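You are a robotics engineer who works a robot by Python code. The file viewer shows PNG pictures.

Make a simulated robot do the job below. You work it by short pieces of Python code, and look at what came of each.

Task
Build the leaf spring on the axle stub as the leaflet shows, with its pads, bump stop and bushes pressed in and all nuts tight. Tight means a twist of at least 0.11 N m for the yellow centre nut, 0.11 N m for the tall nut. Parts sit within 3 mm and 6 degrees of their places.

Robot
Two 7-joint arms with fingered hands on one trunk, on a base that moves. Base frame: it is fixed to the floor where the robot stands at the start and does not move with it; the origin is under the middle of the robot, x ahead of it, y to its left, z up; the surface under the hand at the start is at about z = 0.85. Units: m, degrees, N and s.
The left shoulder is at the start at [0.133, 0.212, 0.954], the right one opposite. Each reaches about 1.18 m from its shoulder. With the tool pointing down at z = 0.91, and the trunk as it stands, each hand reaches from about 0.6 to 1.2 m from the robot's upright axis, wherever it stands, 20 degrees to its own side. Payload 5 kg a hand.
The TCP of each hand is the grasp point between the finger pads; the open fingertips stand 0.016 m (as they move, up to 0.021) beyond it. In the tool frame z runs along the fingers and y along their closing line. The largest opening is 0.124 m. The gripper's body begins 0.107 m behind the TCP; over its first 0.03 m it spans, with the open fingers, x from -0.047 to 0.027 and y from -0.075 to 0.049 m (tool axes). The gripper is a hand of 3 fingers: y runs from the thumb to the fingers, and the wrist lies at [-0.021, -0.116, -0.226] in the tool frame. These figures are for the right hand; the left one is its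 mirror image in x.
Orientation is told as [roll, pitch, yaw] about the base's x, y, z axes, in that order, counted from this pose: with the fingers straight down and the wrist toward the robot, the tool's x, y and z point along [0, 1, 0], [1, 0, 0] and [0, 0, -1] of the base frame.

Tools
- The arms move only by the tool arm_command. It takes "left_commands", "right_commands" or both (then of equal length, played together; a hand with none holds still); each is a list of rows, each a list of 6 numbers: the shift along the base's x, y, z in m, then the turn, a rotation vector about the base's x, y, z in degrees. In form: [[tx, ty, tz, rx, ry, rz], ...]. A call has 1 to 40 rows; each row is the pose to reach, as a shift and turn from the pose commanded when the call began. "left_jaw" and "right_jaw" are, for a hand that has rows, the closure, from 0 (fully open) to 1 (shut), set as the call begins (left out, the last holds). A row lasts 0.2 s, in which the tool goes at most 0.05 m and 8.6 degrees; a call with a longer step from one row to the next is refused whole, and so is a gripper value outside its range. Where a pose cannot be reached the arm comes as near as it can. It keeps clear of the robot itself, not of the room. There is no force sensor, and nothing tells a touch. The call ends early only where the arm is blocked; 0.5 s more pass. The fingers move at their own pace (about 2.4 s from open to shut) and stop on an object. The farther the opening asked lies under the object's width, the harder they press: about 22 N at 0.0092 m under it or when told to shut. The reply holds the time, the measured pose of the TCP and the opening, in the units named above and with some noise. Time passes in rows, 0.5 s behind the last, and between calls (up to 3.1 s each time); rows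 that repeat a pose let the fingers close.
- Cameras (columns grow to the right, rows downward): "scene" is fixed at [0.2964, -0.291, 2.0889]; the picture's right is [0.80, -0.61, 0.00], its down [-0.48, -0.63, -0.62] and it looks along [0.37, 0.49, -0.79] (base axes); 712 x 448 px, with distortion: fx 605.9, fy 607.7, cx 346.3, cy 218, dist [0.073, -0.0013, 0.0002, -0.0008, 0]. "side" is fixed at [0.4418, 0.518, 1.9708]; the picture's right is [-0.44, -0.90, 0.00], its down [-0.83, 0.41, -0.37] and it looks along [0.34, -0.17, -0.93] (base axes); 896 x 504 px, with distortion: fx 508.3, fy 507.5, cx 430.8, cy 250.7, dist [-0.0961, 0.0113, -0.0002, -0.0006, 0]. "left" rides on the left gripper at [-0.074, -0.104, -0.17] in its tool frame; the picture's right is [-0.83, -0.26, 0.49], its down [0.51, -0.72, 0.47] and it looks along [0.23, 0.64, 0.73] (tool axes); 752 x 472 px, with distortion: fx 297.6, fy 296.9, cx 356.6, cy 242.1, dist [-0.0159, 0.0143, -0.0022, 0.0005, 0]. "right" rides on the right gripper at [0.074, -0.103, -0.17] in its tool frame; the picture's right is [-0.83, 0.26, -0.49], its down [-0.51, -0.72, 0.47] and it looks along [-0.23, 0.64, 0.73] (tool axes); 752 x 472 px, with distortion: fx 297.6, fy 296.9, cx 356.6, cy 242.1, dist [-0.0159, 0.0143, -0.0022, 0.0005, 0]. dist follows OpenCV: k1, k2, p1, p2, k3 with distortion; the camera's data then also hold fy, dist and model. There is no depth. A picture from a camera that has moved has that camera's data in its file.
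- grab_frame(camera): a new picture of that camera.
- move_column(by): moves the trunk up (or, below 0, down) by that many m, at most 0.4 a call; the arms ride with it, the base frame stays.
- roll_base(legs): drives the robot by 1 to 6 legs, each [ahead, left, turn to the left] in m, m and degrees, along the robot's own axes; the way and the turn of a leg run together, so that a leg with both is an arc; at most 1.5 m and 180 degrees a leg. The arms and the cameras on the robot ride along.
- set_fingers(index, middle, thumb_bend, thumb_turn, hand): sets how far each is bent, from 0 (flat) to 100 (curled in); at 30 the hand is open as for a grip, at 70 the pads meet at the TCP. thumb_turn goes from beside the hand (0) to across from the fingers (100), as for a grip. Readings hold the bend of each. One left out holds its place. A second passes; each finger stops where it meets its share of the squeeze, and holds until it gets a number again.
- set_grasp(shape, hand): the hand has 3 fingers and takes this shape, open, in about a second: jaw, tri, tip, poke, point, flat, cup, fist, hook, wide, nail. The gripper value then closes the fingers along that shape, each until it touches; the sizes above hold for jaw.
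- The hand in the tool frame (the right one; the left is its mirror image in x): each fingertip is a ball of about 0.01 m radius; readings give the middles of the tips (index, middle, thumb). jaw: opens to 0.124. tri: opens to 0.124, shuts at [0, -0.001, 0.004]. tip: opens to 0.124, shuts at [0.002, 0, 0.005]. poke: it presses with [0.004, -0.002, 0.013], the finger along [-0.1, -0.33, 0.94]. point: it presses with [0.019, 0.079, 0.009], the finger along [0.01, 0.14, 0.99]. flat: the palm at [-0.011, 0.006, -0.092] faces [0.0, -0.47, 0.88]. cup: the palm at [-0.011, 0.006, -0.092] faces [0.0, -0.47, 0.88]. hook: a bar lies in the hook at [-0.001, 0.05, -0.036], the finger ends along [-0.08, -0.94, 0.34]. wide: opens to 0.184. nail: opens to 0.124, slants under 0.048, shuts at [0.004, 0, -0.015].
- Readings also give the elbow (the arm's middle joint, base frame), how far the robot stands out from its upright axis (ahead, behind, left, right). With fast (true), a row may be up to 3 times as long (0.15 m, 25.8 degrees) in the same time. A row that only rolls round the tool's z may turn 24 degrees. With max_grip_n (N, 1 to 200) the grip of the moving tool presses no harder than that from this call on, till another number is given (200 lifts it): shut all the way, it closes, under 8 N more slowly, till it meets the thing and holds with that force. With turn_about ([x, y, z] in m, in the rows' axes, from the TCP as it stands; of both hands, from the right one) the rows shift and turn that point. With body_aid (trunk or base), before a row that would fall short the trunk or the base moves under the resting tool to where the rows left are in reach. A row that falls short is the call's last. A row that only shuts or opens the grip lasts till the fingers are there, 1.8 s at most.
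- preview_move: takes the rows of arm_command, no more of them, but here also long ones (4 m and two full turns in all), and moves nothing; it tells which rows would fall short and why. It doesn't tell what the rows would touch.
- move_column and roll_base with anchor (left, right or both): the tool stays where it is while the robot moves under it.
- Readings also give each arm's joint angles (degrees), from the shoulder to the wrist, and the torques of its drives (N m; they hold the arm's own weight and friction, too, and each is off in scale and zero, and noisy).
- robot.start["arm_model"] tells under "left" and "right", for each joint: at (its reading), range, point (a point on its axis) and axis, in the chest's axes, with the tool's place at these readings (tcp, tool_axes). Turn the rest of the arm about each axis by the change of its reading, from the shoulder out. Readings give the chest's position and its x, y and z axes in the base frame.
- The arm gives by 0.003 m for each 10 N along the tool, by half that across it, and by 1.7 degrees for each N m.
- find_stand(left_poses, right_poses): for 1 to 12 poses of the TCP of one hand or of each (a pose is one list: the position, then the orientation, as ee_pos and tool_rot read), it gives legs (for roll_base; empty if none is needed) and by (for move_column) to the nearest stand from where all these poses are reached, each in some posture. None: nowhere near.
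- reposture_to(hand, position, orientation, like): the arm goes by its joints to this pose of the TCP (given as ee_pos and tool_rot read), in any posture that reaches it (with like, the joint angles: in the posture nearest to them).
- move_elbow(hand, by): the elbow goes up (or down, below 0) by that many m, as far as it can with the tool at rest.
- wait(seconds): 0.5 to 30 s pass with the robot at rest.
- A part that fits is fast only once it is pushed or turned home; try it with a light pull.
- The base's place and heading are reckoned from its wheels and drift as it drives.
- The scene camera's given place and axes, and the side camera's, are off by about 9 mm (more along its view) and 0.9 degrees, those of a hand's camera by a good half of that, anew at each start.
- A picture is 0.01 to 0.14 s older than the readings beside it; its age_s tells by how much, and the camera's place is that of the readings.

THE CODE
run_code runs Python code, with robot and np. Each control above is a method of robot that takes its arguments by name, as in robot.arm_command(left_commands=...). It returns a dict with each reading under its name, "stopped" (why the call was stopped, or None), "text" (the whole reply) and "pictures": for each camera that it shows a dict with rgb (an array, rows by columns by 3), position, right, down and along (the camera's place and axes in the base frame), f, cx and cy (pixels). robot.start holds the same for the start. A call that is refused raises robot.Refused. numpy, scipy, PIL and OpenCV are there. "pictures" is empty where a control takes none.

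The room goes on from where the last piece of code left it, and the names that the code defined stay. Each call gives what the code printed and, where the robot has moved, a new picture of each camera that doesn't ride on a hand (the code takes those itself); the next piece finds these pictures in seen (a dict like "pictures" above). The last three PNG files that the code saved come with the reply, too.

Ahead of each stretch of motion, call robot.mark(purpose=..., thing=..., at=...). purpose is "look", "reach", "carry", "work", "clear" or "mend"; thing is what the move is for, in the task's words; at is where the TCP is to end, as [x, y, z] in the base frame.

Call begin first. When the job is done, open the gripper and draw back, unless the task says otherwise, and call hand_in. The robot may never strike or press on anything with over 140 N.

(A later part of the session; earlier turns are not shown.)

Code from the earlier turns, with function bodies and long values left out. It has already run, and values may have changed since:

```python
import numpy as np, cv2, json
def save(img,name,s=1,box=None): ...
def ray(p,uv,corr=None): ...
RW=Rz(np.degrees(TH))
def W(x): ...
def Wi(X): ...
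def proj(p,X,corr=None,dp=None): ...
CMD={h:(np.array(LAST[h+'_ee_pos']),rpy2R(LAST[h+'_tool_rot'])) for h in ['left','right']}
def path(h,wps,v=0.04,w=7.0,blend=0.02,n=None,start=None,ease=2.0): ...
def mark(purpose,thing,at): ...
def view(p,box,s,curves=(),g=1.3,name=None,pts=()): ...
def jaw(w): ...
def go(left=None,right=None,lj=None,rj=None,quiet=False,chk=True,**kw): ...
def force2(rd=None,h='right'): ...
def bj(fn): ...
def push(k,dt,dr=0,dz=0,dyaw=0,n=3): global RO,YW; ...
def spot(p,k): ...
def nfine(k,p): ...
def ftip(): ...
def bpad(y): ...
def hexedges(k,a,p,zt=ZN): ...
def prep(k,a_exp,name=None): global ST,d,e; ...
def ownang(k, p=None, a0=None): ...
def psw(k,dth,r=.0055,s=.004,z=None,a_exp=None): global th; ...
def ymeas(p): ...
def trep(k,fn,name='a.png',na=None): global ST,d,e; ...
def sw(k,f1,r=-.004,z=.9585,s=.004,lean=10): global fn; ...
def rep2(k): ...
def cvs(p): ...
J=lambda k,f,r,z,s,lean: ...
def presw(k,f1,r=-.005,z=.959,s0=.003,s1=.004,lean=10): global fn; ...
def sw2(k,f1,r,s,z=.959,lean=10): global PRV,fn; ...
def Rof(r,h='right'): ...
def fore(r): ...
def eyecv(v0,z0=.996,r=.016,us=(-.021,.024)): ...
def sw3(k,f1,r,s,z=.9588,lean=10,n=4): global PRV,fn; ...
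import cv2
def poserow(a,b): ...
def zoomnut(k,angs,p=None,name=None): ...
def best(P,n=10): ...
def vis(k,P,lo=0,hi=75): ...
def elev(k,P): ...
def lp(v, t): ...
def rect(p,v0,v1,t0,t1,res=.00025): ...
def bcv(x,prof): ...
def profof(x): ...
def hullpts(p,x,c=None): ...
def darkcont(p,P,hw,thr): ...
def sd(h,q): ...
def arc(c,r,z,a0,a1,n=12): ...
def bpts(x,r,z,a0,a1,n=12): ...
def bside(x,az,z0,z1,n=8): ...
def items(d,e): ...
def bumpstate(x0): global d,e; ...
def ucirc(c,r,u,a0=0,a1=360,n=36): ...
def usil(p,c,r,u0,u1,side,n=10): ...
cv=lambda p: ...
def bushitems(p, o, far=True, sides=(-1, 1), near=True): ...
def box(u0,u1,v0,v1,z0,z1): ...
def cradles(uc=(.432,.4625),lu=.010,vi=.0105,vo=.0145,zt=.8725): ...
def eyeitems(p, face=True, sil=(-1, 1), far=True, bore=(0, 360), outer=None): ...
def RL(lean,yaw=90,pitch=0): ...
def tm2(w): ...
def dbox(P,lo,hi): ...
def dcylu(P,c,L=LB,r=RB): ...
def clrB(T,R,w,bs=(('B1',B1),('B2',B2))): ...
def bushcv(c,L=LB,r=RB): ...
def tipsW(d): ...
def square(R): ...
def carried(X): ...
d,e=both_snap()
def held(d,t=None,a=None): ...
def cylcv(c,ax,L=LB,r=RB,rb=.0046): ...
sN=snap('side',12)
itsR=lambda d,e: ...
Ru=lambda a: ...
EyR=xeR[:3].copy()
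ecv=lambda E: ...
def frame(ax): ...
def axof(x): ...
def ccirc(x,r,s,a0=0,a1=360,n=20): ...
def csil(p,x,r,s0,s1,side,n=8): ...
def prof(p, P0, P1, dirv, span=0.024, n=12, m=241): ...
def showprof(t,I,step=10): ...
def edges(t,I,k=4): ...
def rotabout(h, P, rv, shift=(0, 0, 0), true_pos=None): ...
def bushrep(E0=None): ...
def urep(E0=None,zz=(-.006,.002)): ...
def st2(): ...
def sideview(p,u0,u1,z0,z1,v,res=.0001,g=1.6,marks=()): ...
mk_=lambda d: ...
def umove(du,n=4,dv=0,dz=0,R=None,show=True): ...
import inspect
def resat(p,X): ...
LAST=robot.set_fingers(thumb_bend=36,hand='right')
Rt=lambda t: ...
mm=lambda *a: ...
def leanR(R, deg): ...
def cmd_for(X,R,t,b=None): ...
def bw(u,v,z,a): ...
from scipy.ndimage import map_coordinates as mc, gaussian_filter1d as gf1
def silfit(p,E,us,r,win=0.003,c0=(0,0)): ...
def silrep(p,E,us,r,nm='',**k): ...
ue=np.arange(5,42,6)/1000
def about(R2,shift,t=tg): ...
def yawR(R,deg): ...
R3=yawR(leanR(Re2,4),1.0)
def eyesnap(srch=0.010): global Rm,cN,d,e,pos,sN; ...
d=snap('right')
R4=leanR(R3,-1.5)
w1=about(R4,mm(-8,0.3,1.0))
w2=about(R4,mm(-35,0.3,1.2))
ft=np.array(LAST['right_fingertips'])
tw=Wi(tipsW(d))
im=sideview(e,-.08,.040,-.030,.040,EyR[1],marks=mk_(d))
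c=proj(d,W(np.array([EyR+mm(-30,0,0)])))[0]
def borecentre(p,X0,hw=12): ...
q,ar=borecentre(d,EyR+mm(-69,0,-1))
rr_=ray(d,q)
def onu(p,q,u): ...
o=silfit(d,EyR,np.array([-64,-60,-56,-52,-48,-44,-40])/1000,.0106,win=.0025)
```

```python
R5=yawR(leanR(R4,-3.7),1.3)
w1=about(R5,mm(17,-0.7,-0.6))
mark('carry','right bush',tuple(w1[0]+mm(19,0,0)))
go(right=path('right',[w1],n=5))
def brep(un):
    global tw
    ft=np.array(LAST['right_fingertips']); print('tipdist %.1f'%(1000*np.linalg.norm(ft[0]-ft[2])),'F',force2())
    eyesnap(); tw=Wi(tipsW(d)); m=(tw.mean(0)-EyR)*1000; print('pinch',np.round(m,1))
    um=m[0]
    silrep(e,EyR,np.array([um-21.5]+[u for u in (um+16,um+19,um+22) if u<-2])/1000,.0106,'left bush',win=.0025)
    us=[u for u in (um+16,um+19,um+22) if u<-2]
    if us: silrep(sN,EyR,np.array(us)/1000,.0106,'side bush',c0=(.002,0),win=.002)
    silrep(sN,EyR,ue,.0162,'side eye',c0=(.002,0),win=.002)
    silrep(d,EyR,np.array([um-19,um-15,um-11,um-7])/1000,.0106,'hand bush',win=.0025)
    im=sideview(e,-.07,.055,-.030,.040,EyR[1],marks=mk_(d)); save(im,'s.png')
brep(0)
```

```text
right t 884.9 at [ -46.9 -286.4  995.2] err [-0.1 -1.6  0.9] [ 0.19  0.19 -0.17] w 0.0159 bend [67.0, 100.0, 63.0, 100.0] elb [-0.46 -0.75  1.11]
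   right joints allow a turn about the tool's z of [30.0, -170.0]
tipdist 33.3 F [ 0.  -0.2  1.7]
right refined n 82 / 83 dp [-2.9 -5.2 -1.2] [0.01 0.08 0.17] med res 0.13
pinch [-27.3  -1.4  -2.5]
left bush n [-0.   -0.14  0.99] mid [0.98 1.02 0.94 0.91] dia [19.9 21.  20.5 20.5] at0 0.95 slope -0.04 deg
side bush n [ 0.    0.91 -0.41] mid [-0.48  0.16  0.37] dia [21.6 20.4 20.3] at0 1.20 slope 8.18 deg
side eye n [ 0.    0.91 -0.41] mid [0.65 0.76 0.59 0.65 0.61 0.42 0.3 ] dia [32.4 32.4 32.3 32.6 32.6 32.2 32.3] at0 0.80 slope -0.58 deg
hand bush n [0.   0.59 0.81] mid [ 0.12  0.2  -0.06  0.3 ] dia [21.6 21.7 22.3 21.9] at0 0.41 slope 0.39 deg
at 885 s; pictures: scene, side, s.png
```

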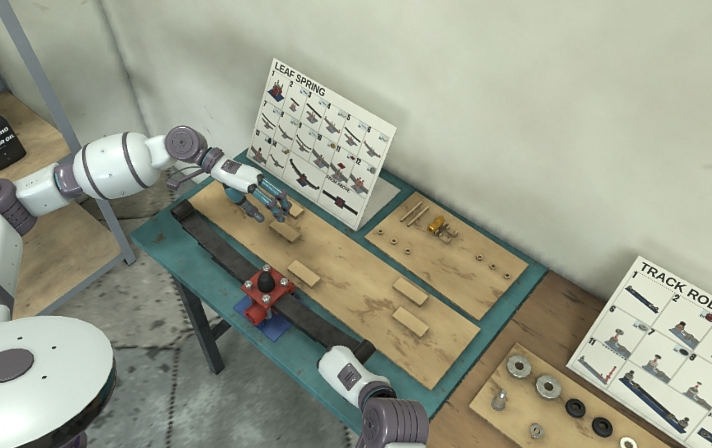

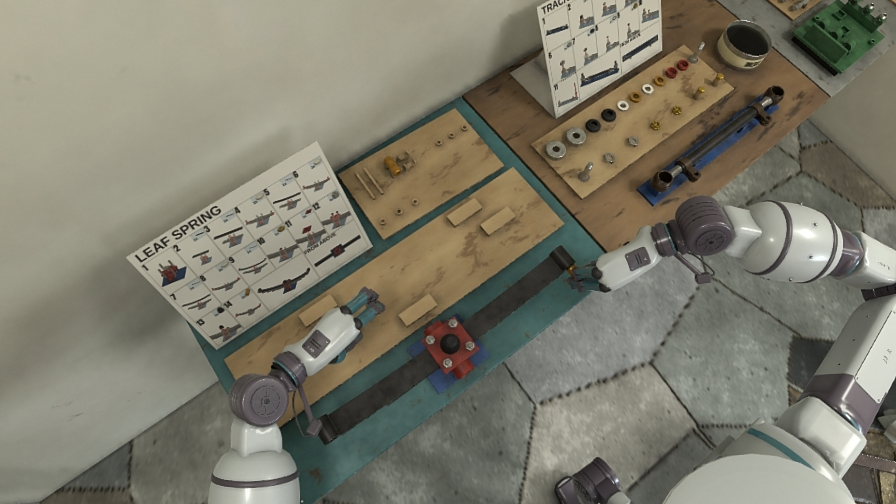

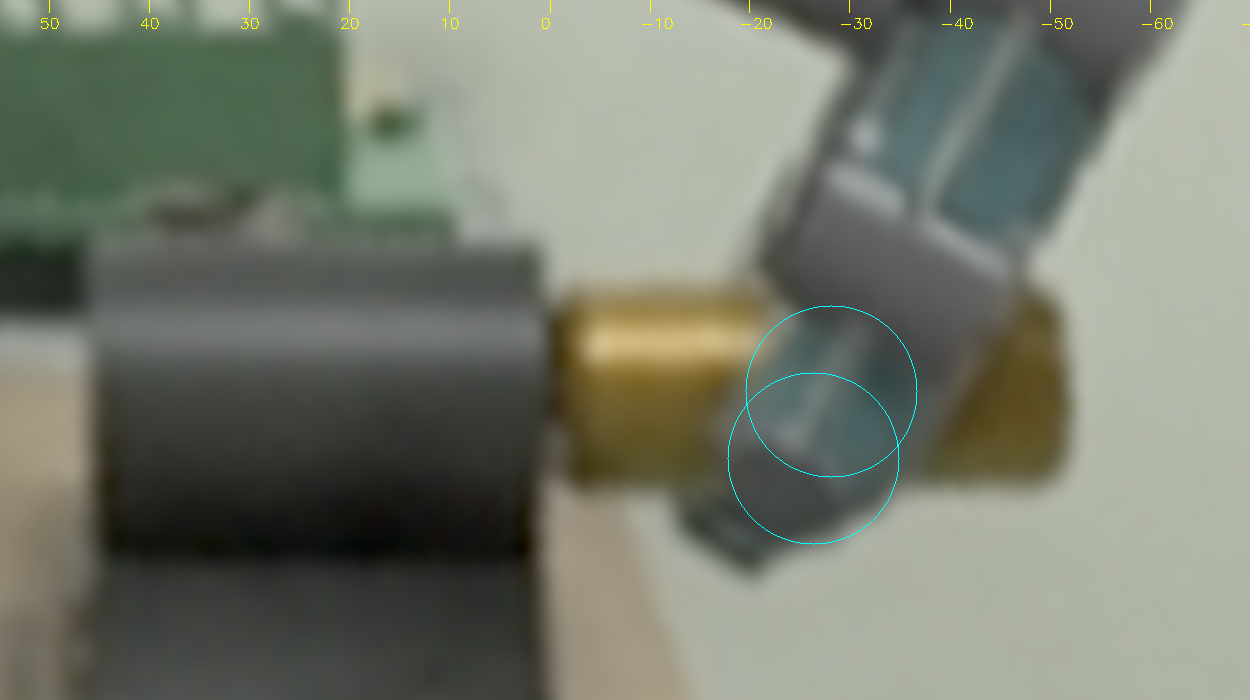

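```python
w1=about(R5,mm(1,0.4,-1.0)); w2=about(R5,mm(8,0.4,-1.0))
pp=path('right',[w1],n=1); pp+=path('right',[w2],n=4,start=pp[-1])
go(right=pp)
brep(0)
```

```text
right t 886.2 at [ -40.1 -286.8  994.4] err [-1.4 -2.4  1.1] [ 0.19  0.19 -0.17] w 0.0158 bend [67.0, 100.0, 64.0, 100.0] elb [-0.45 -0.75  1.11]
   right joints allow a turn about the tool's z of [30.0, -170.0]
tipdist 32.5 F [ 0.2 -0.5  1.4]
right refined n 88 / 88 dp [-1.9 -7.  -1.5] [-0.    0.02  0.16] med res 0.12
pinch [-19.7  -1.4  -3.7]
left bush n [-0.   -0.14  0.99] mid [-0.21 -0.23] dia [19.9 20.3] at0 -0.23 slope -0.04 deg
side bush n [ 0.    0.91 -0.41] mid [0.22] dia [20.9] at0 0.22 slope 0.00 deg
side eye n [ 0.    0.91 -0.41] mid [0.67 0.71 0.6  0.53 0.56 0.37 0.17] dia [32.4 32.3 32.3 32.5 32.4 32.  32. ] at0 0.82 slope -0.76 deg
hand bush n [0.   0.59 0.81] mid [-0.81 -1.18 -0.77 -0.75] dia [21.2 22.6 21.7 21.8] at0 -0.39 slope 0.85 deg
at 886 s; pictures: scene, side, s.png
```

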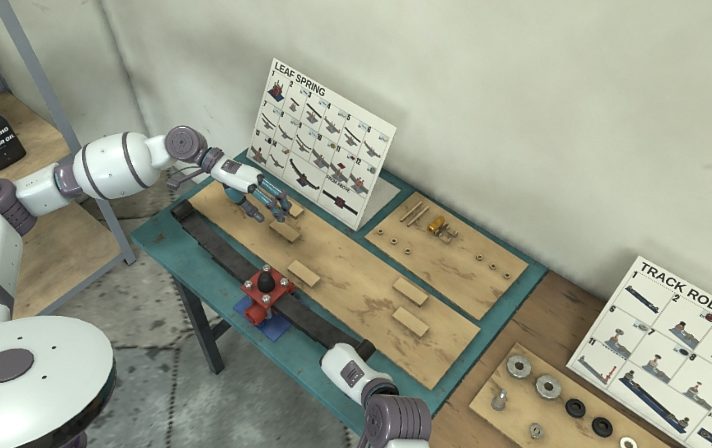

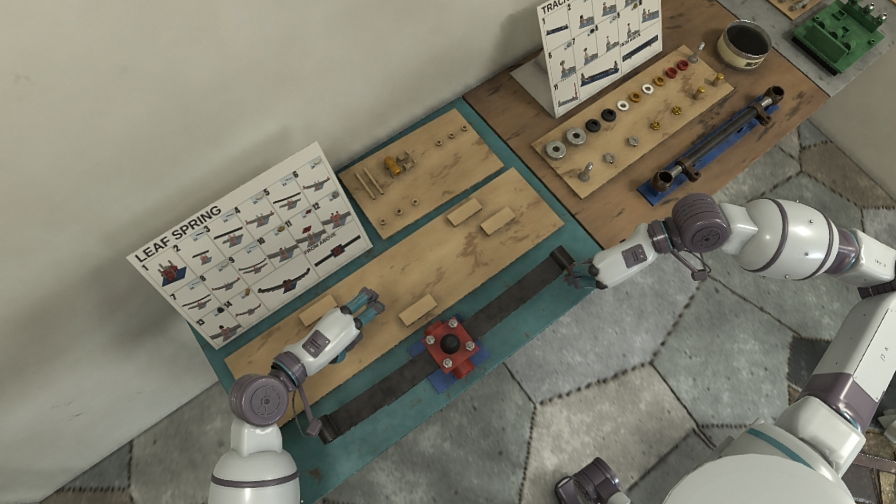

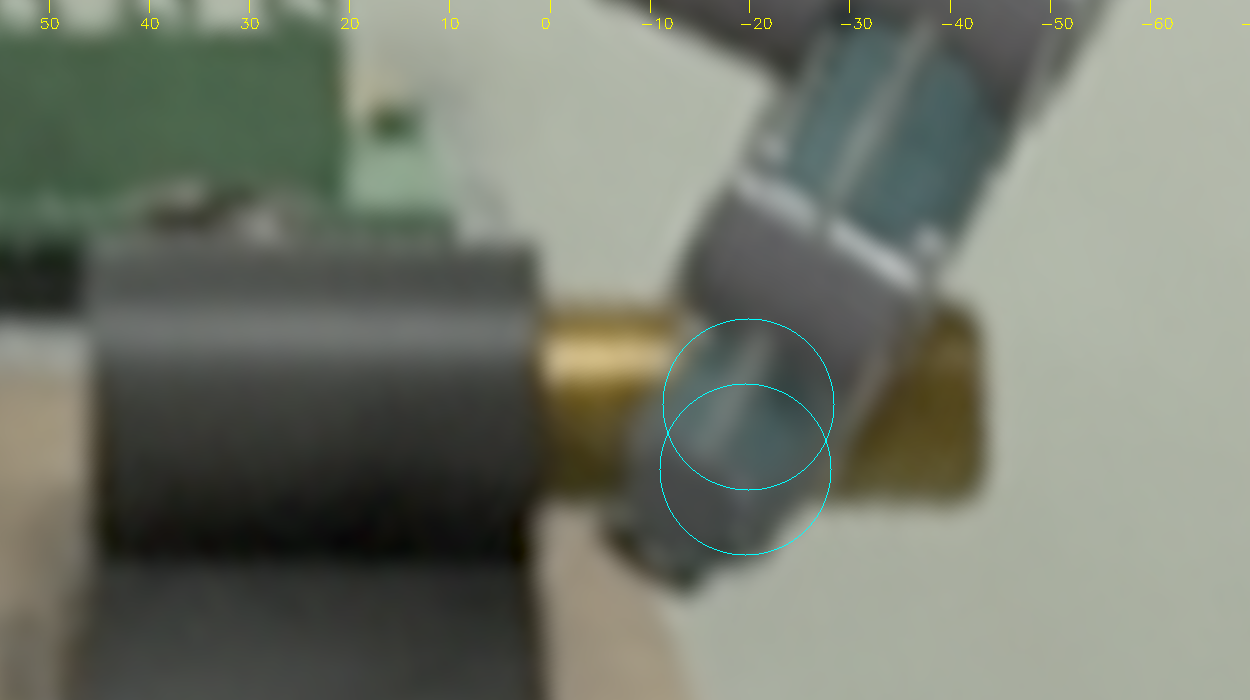

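```python
go(right=path('right',[about(R5,mm(9,0.2,0))],n=4))
brep(0)
```

```text
right t 887.2 at [ -34.1 -287.5  994.4] err [-4.3 -3.3  1.1] [ 0.19  0.19 -0.17] w 0.0158 bend [67.0, 100.0, 64.0, 100.0] elb [-0.45 -0.75  1.11]
   right joints allow a turn about the tool's z of [30.0, -160.0]
tipdist 32.5 F [ 0.7 -0.5  1.2]
right refined n 102 / 103 dp [-1.8 -6.3 -1. ] [0.01 0.05 0.17] med res 0.13
pinch [-11.5  -1.5  -4.1]
left bush n [-0.   -0.14  0.99] mid [-0.35] dia [19.7] at0 -0.35 slope 0.00 deg
side eye n [ 0.    0.91 -0.41] mid [0.17 0.65 0.58 0.58 0.58 0.36 0.25] dia [32.9 32.2 32.4 32.5 32.4 32.  32.1] at0 0.50 slope -0.12 deg
hand bush n [0.   0.58 0.81] mid [-1.16 -1.   -1.02 -1.05] dia [21.4 21.7 21.7 21.8] at0 -0.86 slope 0.46 deg
at 887 s; pictures: scene, side, s.png
```

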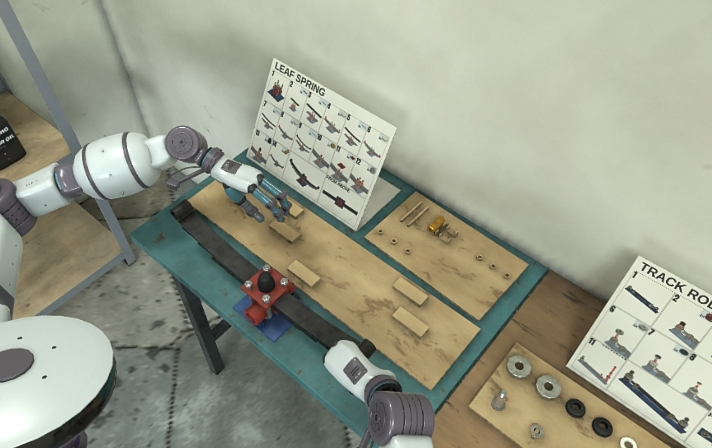

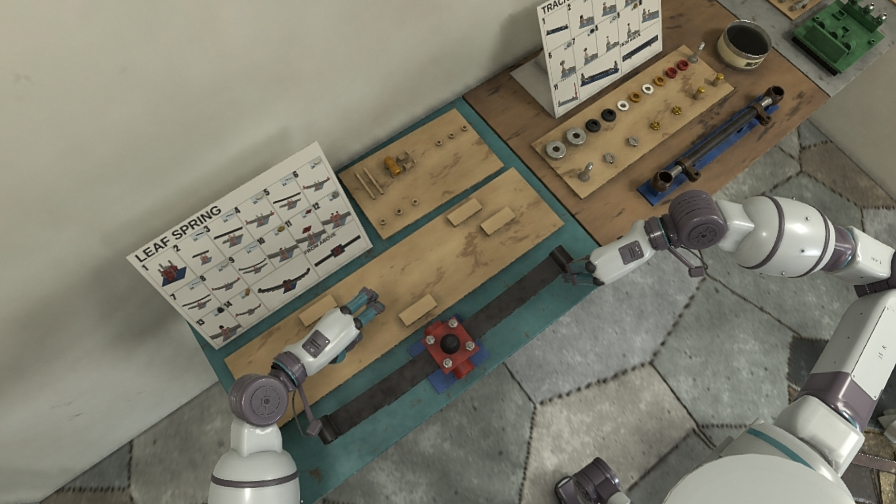

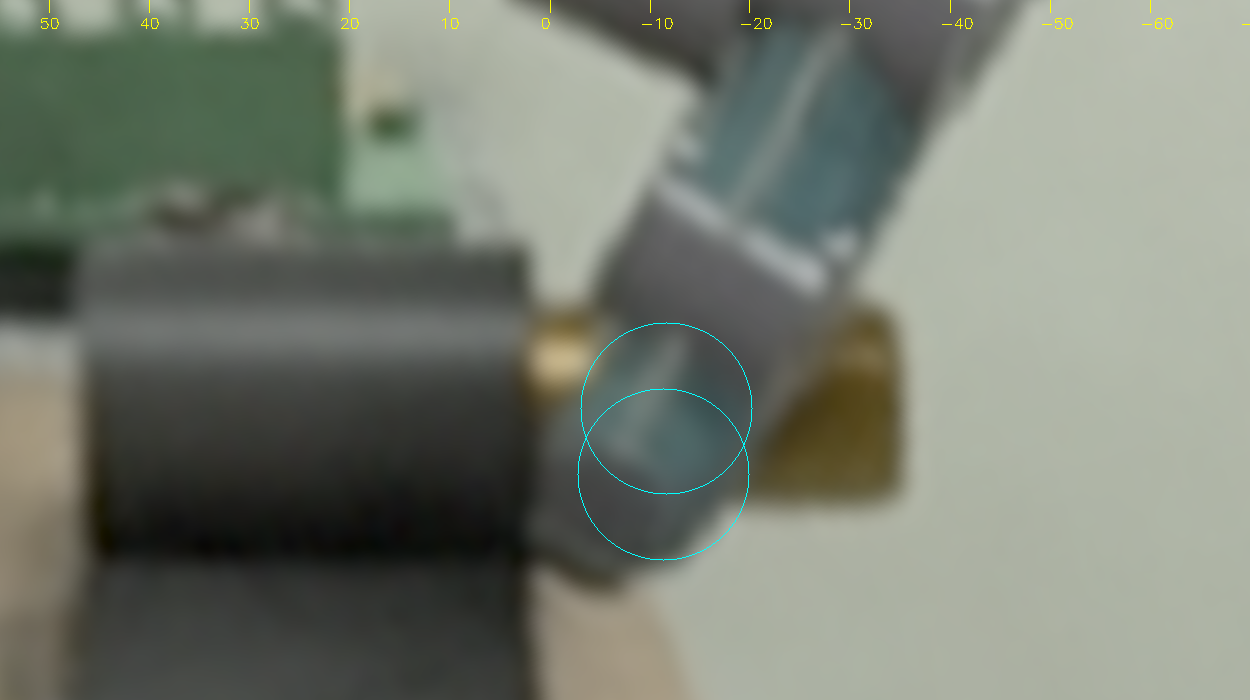

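```python
R6=leanR(R5,-9)
go(right=path('right',[about(R6,mm(2,0,0))],n=3),quiet=True)
print(force2())
pp=[CMD['right']]*2+path('right',[about(R6,mm(-17,0,0.3))],n=4)
go(right=pp,rj=jaw(.030))
print(LAST['right_fingertips'],force2())
eyesnap(); urep()
tw=Wi(tipsW(d)); print(np.round((tw-EyR)*1000,1),np.round((tw.mean(0)-EyR)*1000,1))
silrep(e,EyR,np.array([-13,-10,-7,-4,-1])/1000,.0106,'left bush',c0=(0,-.001))
im=sideview(e,-.07,.055,-.030,.040,EyR[1],marks=mk_(d)); save(im,'s.png')
```

```text
[ 3.  -0.3 -0.8]
right t 890.6 at [ -46.2 -287.3  994.5] err [-2.2 -3.1  0.9] [0.13 0.1  0.05] w 0.0324 bend [59.0, 93.0, 60.0, 100.0] elb [-0.43 -0.75  1.11]
   right joints allow a turn about the tool's z of [50.0, -160.0]
[[0.0013, 0.0249, 0.0048], [-0.0121, -0.0055, -0.0569], [-0.0001, -0.0252, 0.0036]] [-0.1 -0.1  0.4]
right refined n 100 / 101 dp [-0.2 -5.   0.6] [-0.01  0.11  0.27] med res 0.12
u edges [(-36.6, 2.2), (-34.2, 10.8), (-20.4, 1.6), (-19.8, 1.5), (-12.2, 4.2), (1.6, 2.1), (47.2, 11.8)]
yellow -12:0.42 -10:0.88 -8:0.89 -6:0.89 -4:0.90 -2:0.89 0:0.65 2:0.32 46:0.34 48:0.28 50:0.32 52:0.34 54:0.34 56:0.34 58:0.34 60:0.33
[[-22.6  25.3   4. ]
 [-25.4 -23.   -9. ]] [-24.    1.2  -2.5]
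left bush n [-0.   -0.15  0.99] mid [-0.95 -1.06 -0.84 -0.65 -0.36] dia [19.9 20.4 20.4 20.4 20.5] at0 -0.40 slope 3.05 deg
at 891 s; pictures: scene, side, b.png, s.png
```

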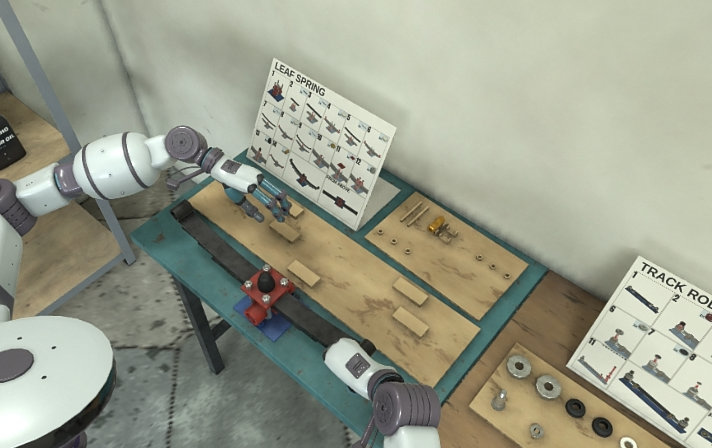

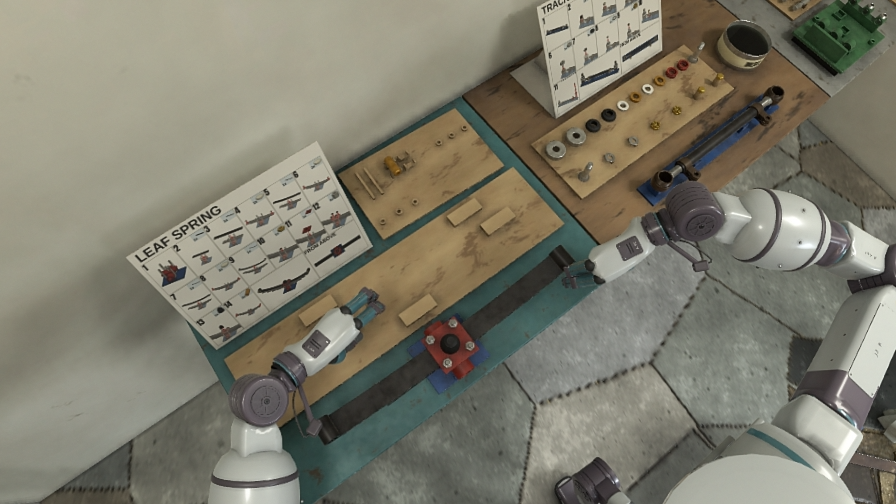

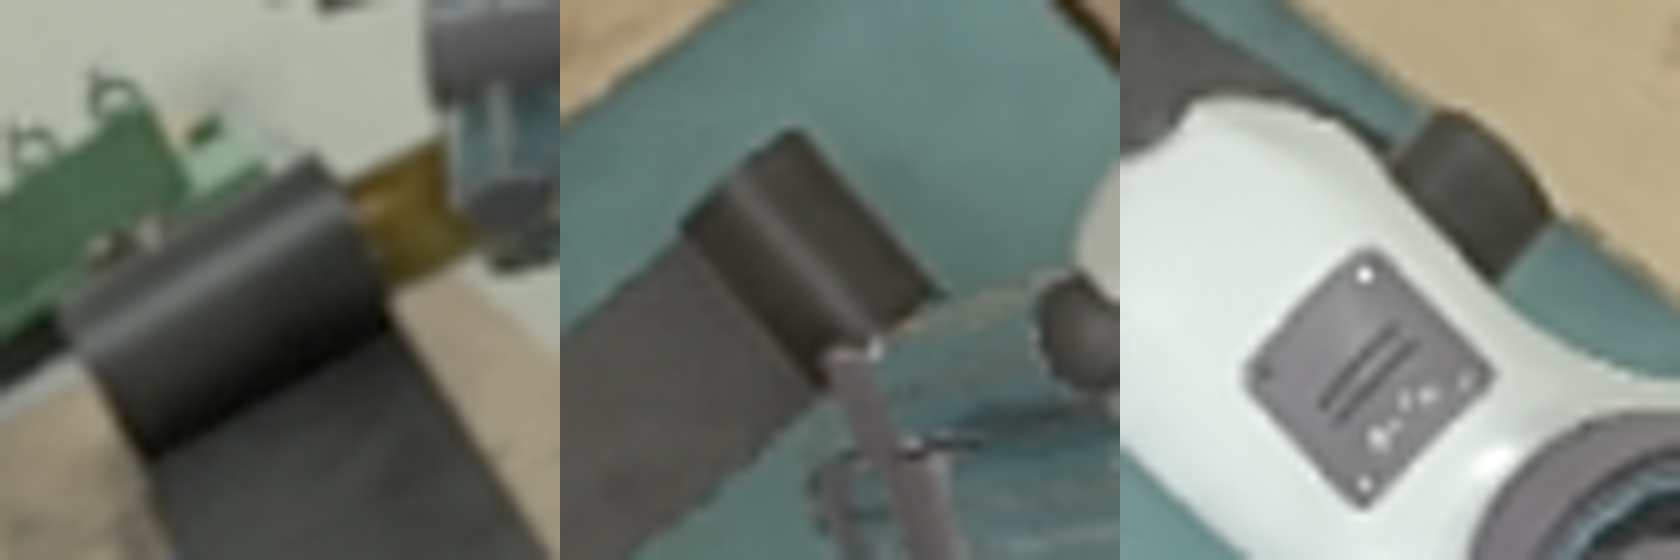

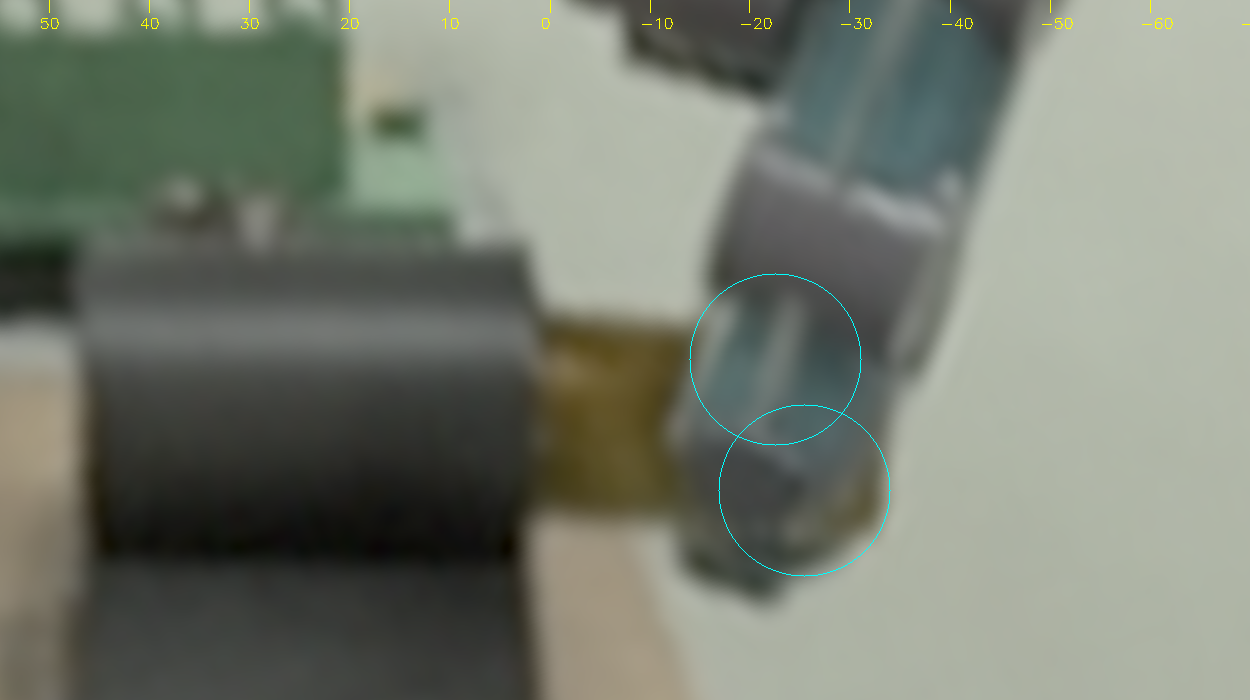

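```python
go(right=[CMD['right']]*3,rj=jaw(.010),quiet=True)
ft=np.array(LAST['right_fingertips']); print(np.linalg.norm(ft[0]-ft[2]),LAST['right_gripper_width'],force2())
R7=leanR(R6,-5)
w1=about(R7,mm(1,0,2.8)); w2=about(R7,mm(8,0,2.8))
mark('work','right bush',tuple(w1[0]+mm(16,0,0)))
pp=path('right',[w1],n=2); pp+=path('right',[w2],n=4,start=pp[-1])
go(right=pp)
def brep2():
    global tw
    ft=np.array(LAST['right_fingertips']); print('tipdist %.1f'%(1000*np.linalg.norm(ft[0]-ft[2])),'F',force2())
    eyesnap(); tw=Wi(tipsW(d)); m=(tw.mean(0)-EyR)*1000; print('pinch',np.round(m,1)); um=m[0]
    us=[u for u in (um+13,um+16,um+19,um+22) if u<-0.5]
    if us: silrep(e,EyR,np.array(us)/1000,.0106,'left bush',win=.0025)
    im=sideview(e,-.05,.065,-.030,.040,EyR[1],marks=mk_(d)); save(im,'s.png')
    c=proj(d,W(np.array([EyR])))[0]
    view(d,(c[0]-80,c[1]-60,c[0]+60,c[1]+60),6,g=1.8,name='a.png')
brep2()
```

```text
0.03489699127432048 0.0175 [0.3 0.9 1.3]
right t 893.8 at [ -36.3 -287.4  995.5] err [-0.6 -3.2 -0.9] [ 0.22  0.19 -0.05] w 0.0175 bend [66.0, 100.0, 65.0, 100.0] elb [-0.41 -0.74  1.1 ]
   right joints allow a turn about the tool's z of [70.0, -160.0]
tipdist 36.0 F [ 1.5 -0.1  2.4]
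right refined n 93 / 95 dp [-1.1 -5.8 -1. ] [0.   0.1  0.21] med res 0.13
pinch [-16.8  -1.   -0.7]
left bush n [-0.   -0.14  0.99] mid [0.17 0.05] dia [20.2 20.5] at0 0.02 slope -2.30 deg
at 894 s; pictures: scene, side, s.png, a.png
```

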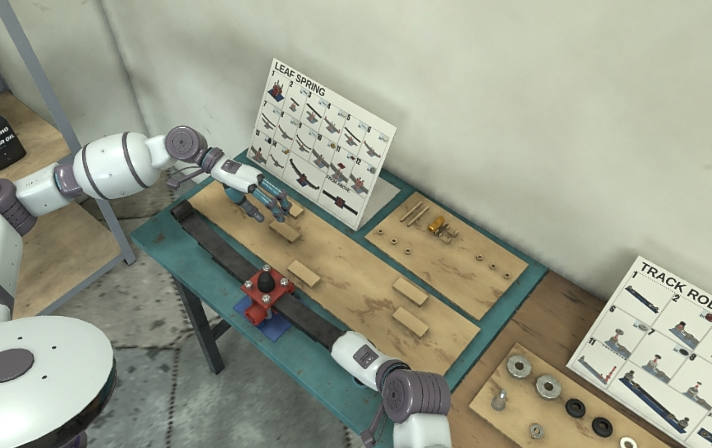

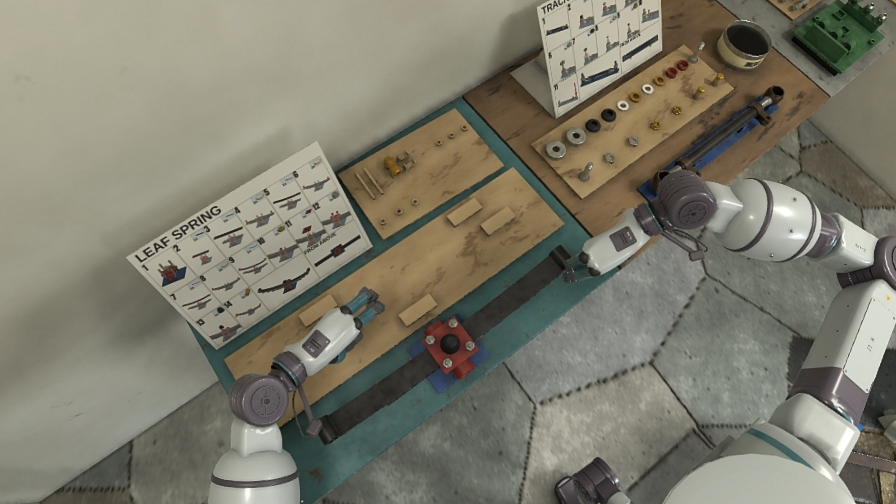

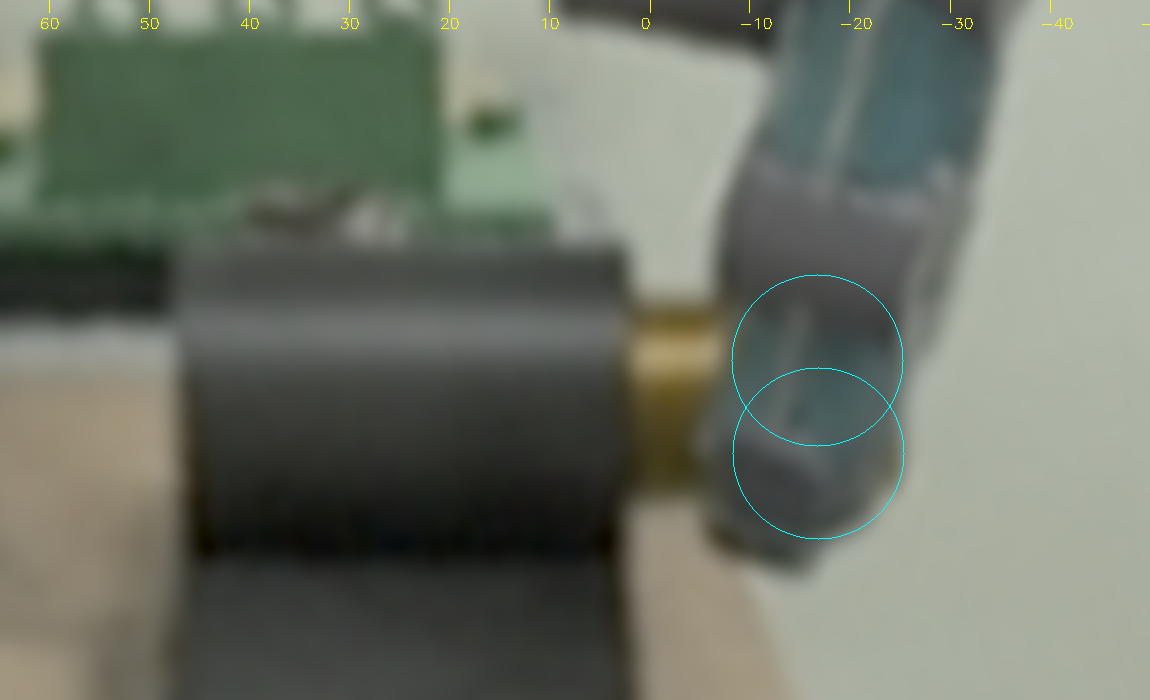

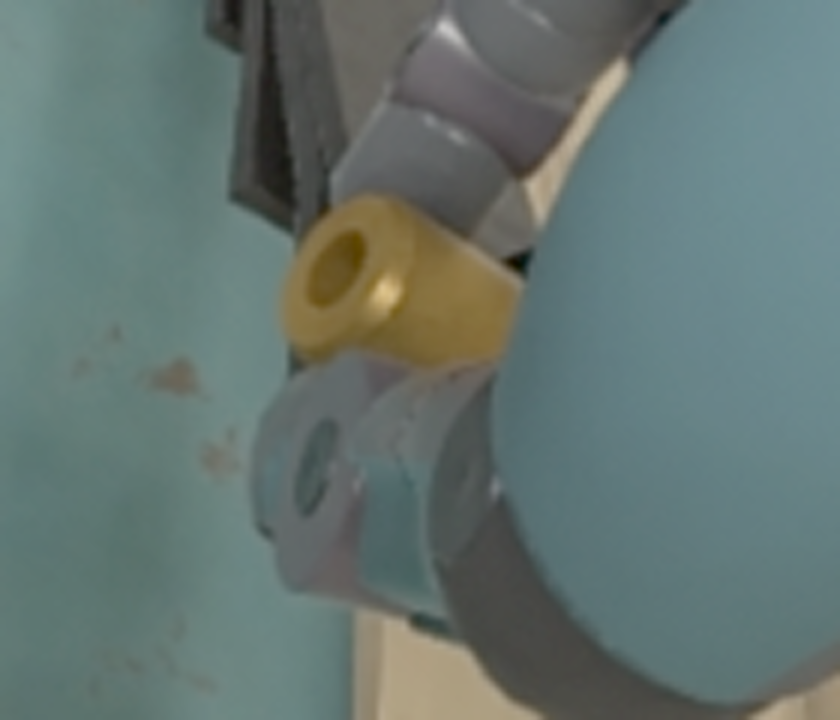

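```python
go(right=path('right',[about(R7,mm(8,0,-0.6))],n=5))
brep2()
```

```text
right t 895.1 at [ -29.7 -287.5  994.9] err [-2.  -3.3 -0.9] [ 0.22  0.19 -0.15] w 0.0166 bend [68.0, 100.0, 65.0, 100.0] elb [-0.4  -0.74  1.1 ]
   right joints allow a turn about the tool's z of [80.0, -160.0]
tipdist 30.4 F [2.  0.9 3.8]
right refined n 93 / 96 dp [-0.6 -4.1 -0.7] [-0.07  0.07  0.15] med res 0.12
pinch [-8.8 -1.1 -1.7]
at 895 s; pictures: scene, side, s.png, a.png
```

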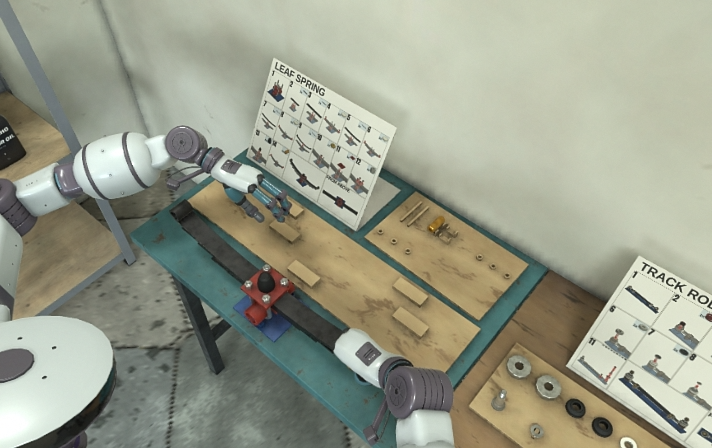

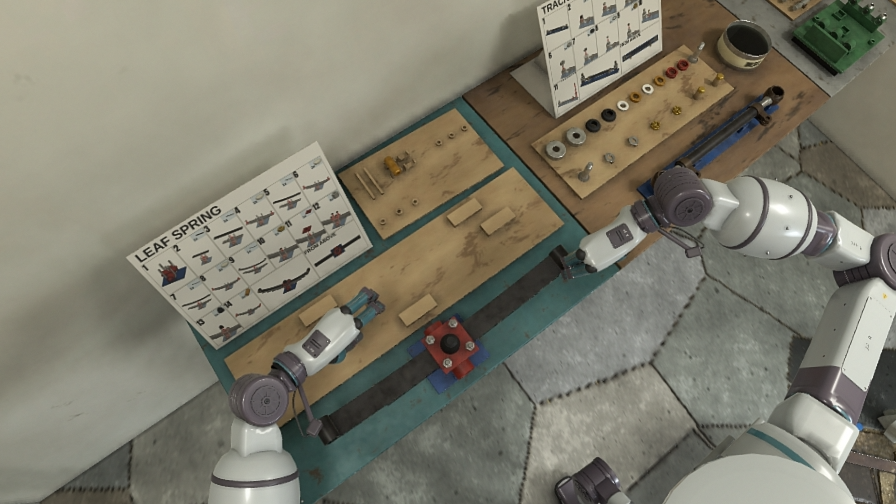

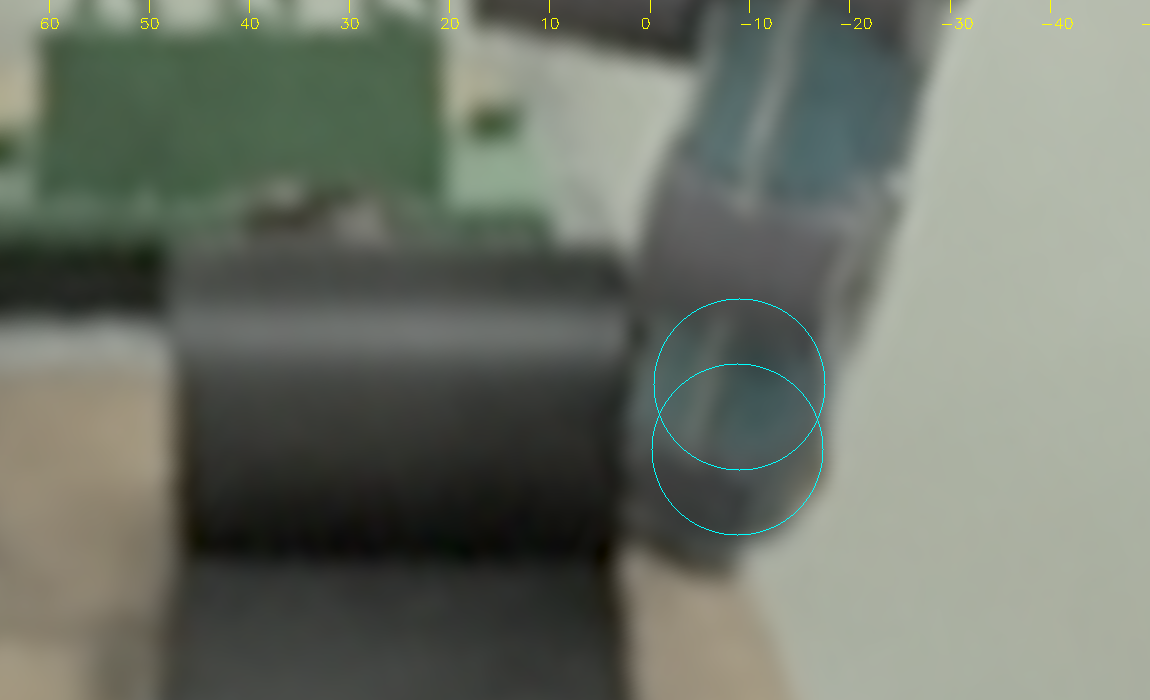

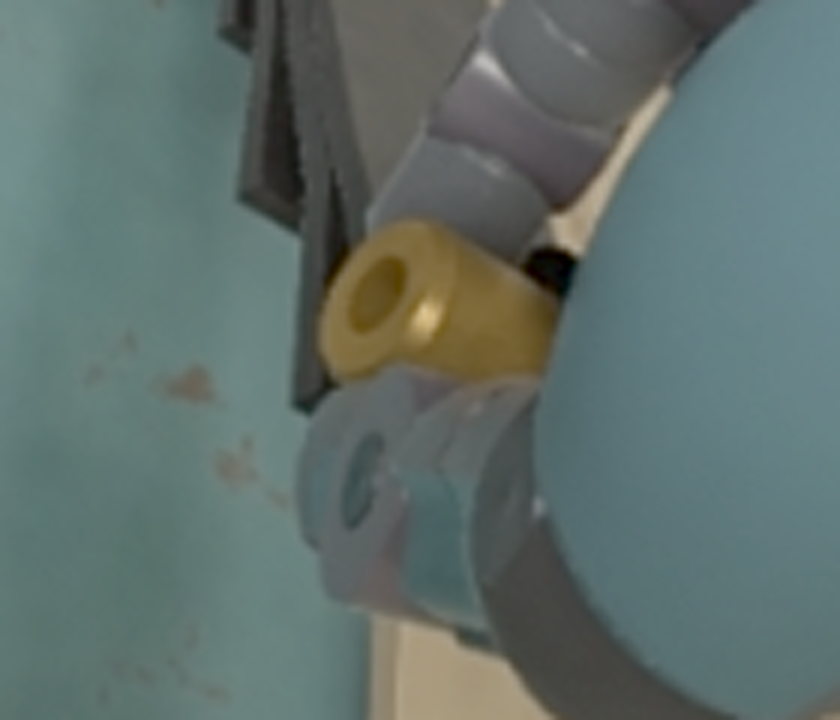

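```python
c0=Wi(CMD['right'][0])
mark('work','right bush',tuple(c0+mm(-3,-24.5,-2.5)))
pp=[CMD['right']]*2+path('right',[(c0+mm(-18,0,0),R7),(c0+mm(-26,-8,-1),R7),(c0+mm(-26,-20,-2.5),R7),(c0+mm(-22,-24.5,-2.5),R7),(c0+mm(-17,-24.5,-2.5),R7)],n=10,blend=0.004)
go(right=pp,rj=jaw(.030))
def prep3():
    print('F',force2(),LAST['right_fingertips'][0]); eyesnap(); urep()
    tw=Wi(tipsW(d)); print('index',np.round((tw[0]-EyR)*1000,1))
    im=sideview(e,-.05,.065,-.030,.040,EyR[1],marks=mk_(d)); save(im,'b.png')
prep3()
```

```text
right t 898.6 at [ -46.5 -312.2  994.1] err [-1.8 -3.4  0.8] [ 0.22  0.19 -0.05] w 0.0327 bend [60.0, 93.0, 59.0, 100.0] elb [-0.43 -0.75  1.1 ]
   right joints allow a turn about the tool's z of [70.0, -160.0]
F [ 0.3 -0.1  0.2] [0.0013, 0.0251, 0.0055]
right refined n 89 / 90 dp [-1.3 -6.9 -1.2] [0.   0.04 0.17] med res 0.12
u edges [(-31.6, 9.3), (-15.6, 2.2), (-12.4, 8.1), (-9.8, 1.9), (-1.8, 1.2), (2.2, 6.3), (48.2, 11.5)]
yellow -14:0.30 -12:0.61 -10:0.80 -8:0.94 -6:0.92 -4:0.90 -2:0.88 0:0.79 2:0.62 4:0.37 46:0.29 48:0.30 50:0.29 52:0.33 54:0.34 56:0.34 58:0.34 60:0.34
index [-22.6   0.3   3.5]
at 899 s; pictures: scene, side, b.png
```

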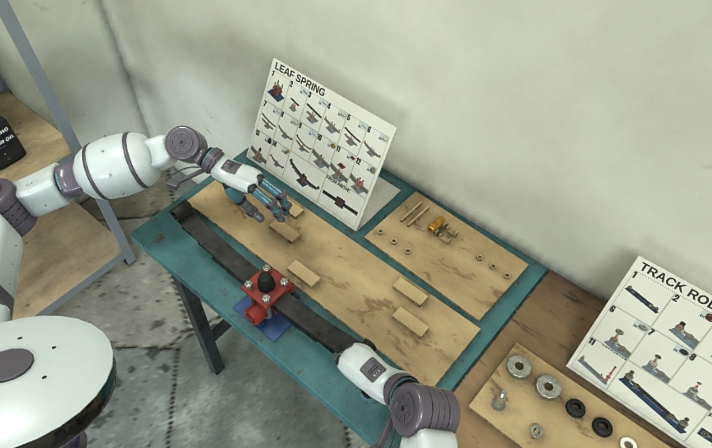

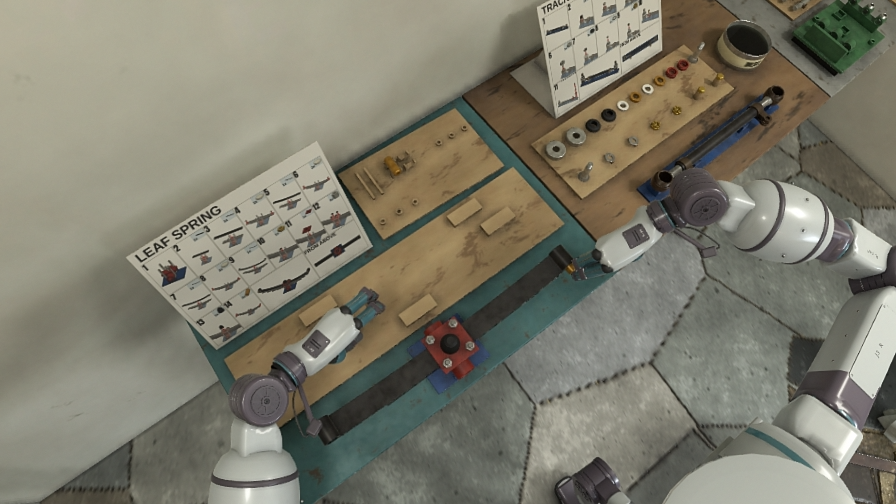

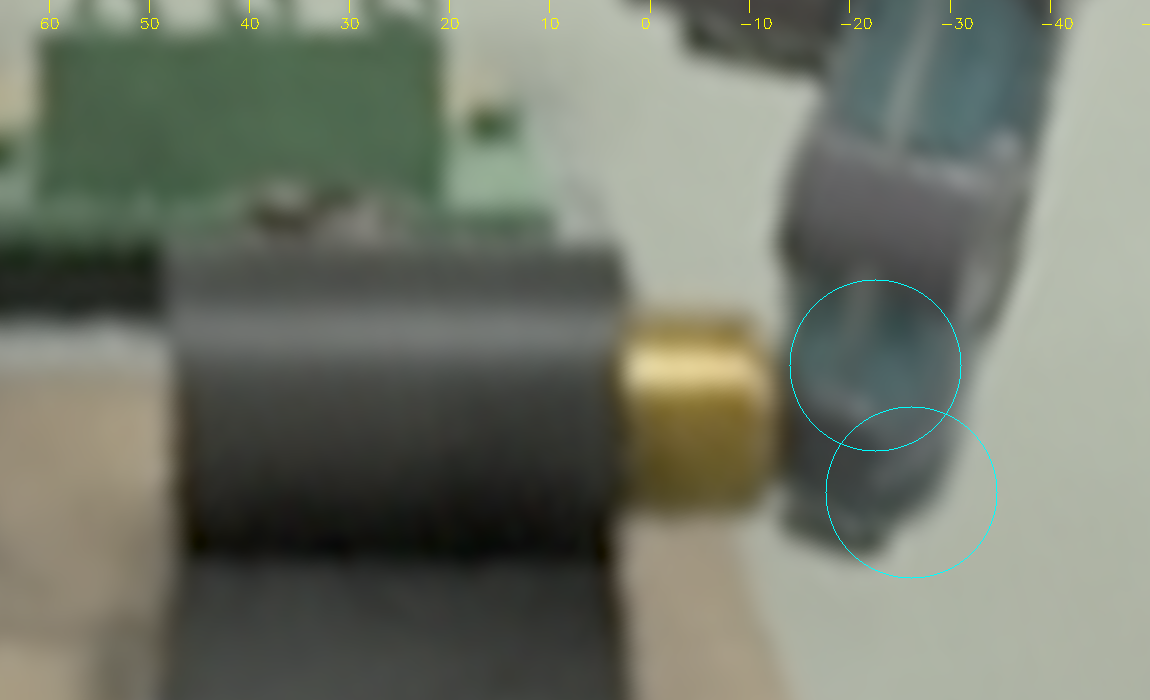

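```python
def faceu(p,E,z=0.0135):
    us=np.arange(-0.006,0.009,0.0001); uv=proj(p,W(np.c_[us+E[0],np.full(us.size,E[1]),np.full(us.size,E[2]+z)]))
    I=cv2.remap(p['rgb'].astype(np.float32),uv[None,:,0].astype(np.float32),uv[None,:,1].astype(np.float32),cv2.INTER_CUBIC)[0].mean(1)
    g=-gf1(I,3,order=1); k=np.argmax(g); m=g>0.6*g[k]; return 1000*(us[m]*g[m]).sum()/g[m].sum()
print('face',faceu(e,EyR))
for i in range(4):
    go(right=path('right',[about(R7,mm(2.5,0,0))],n=3),quiet=True)
    f=force2(); eyesnap(); urep(); print('F',f,'face %.1f'%faceu(e,EyR),'index',np.round((Wi(tipsW(d))[0]-EyR)*1000,1))
    if f[0]>2.5: break
im=sideview(e,-.05,.065,-.030,.040,EyR[1],marks=mk_(d)); save(im,'b.png')
```

```text
face 2.451541677988168
right refined n 92 / 93 dp [-1.  -6.5 -0.9] [-0.01  0.02  0.19] med res 0.12
u edges [(-29.8, 10.5), (-13.8, 2.2), (-13.4, 2.2), (-10.4, 7.5), (-8.2, 1.8), (2.4, 5.4), (48.2, 10.8)]
yellow -12:0.32 -10:0.61 -8:0.80 -6:0.93 -4:0.91 -2:0.91 0:0.82 2:0.65 4:0.40 46:0.27 48:0.29 50:0.29 52:0.33 54:0.34 56:0.34 58:0.33 60:0.33
F [ 0.7  0.6 -0.3] face 2.5 index [-20.5  -0.2   2.7]
right refined n 98 / 100 dp [-1.2 -4.9 -0.7] [-0.    0.05  0.22] med res 0.12
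u edges [(-27.4, 11.7), (-13.4, 1.7), (-10.6, 1.8), (-7.8, 7.5), (-5.4, 1.8), (2.8, 5.9), (48.4, 11.2)]
yellow -8:0.60 -6:0.74 -4:0.91 -2:0.93 0:0.86 2:0.67 4:0.48 48:0.31 50:0.29 52:0.33 54:0.34 56:0.35 58:0.34 60:0.33
F [ 0.5 -0.2  0.7] face 2.7 index [-18.1   0.9   3.6]
right refined n 92 / 93 dp [-1.2 -5.5 -0.9] [0.06 0.07 0.17] med res 0.13
u edges [(-25.4, 9.6), (-12.0, 1.4), (-8.8, 1.5), (-6.0, 7.0), (-3.4, 2.1), (3.0, 4.9), (48.4, 11.0)]
yellow -6:0.57 -4:0.74 -2:0.94 0:0.88 2:0.67 4:0.49 48:0.30 50:0.28 52:0.33 54:0.34 56:0.34 58:0.34 60:0.33
F [ 0.  -0.8  1. ] face 2.6 index [-16.2   1.8   3.9]
right refined n 94 / 95 dp [-0.  -5.8 -1.1] [0.02 0.05 0.12] med res 0.12
u edges [(-22.2, 11.4), (-12.2, 2.5), (-5.6, 1.5), (-2.6, 6.5), (0.0, 3.3), (2.8, 3.9), (48.8, 11.0)]
yellow -4:0.36 -2:0.56 0:0.75 2:0.73 4:0.50 48:0.32 50:0.28 52:0.32 54:0.34 56:0.35 58:0.34 60:0.33
F [0.3 0.5 0. ] face 3.3 index [-13.7  -1.6   3.9]
at 902 s; pictures: scene, side, b.png
```

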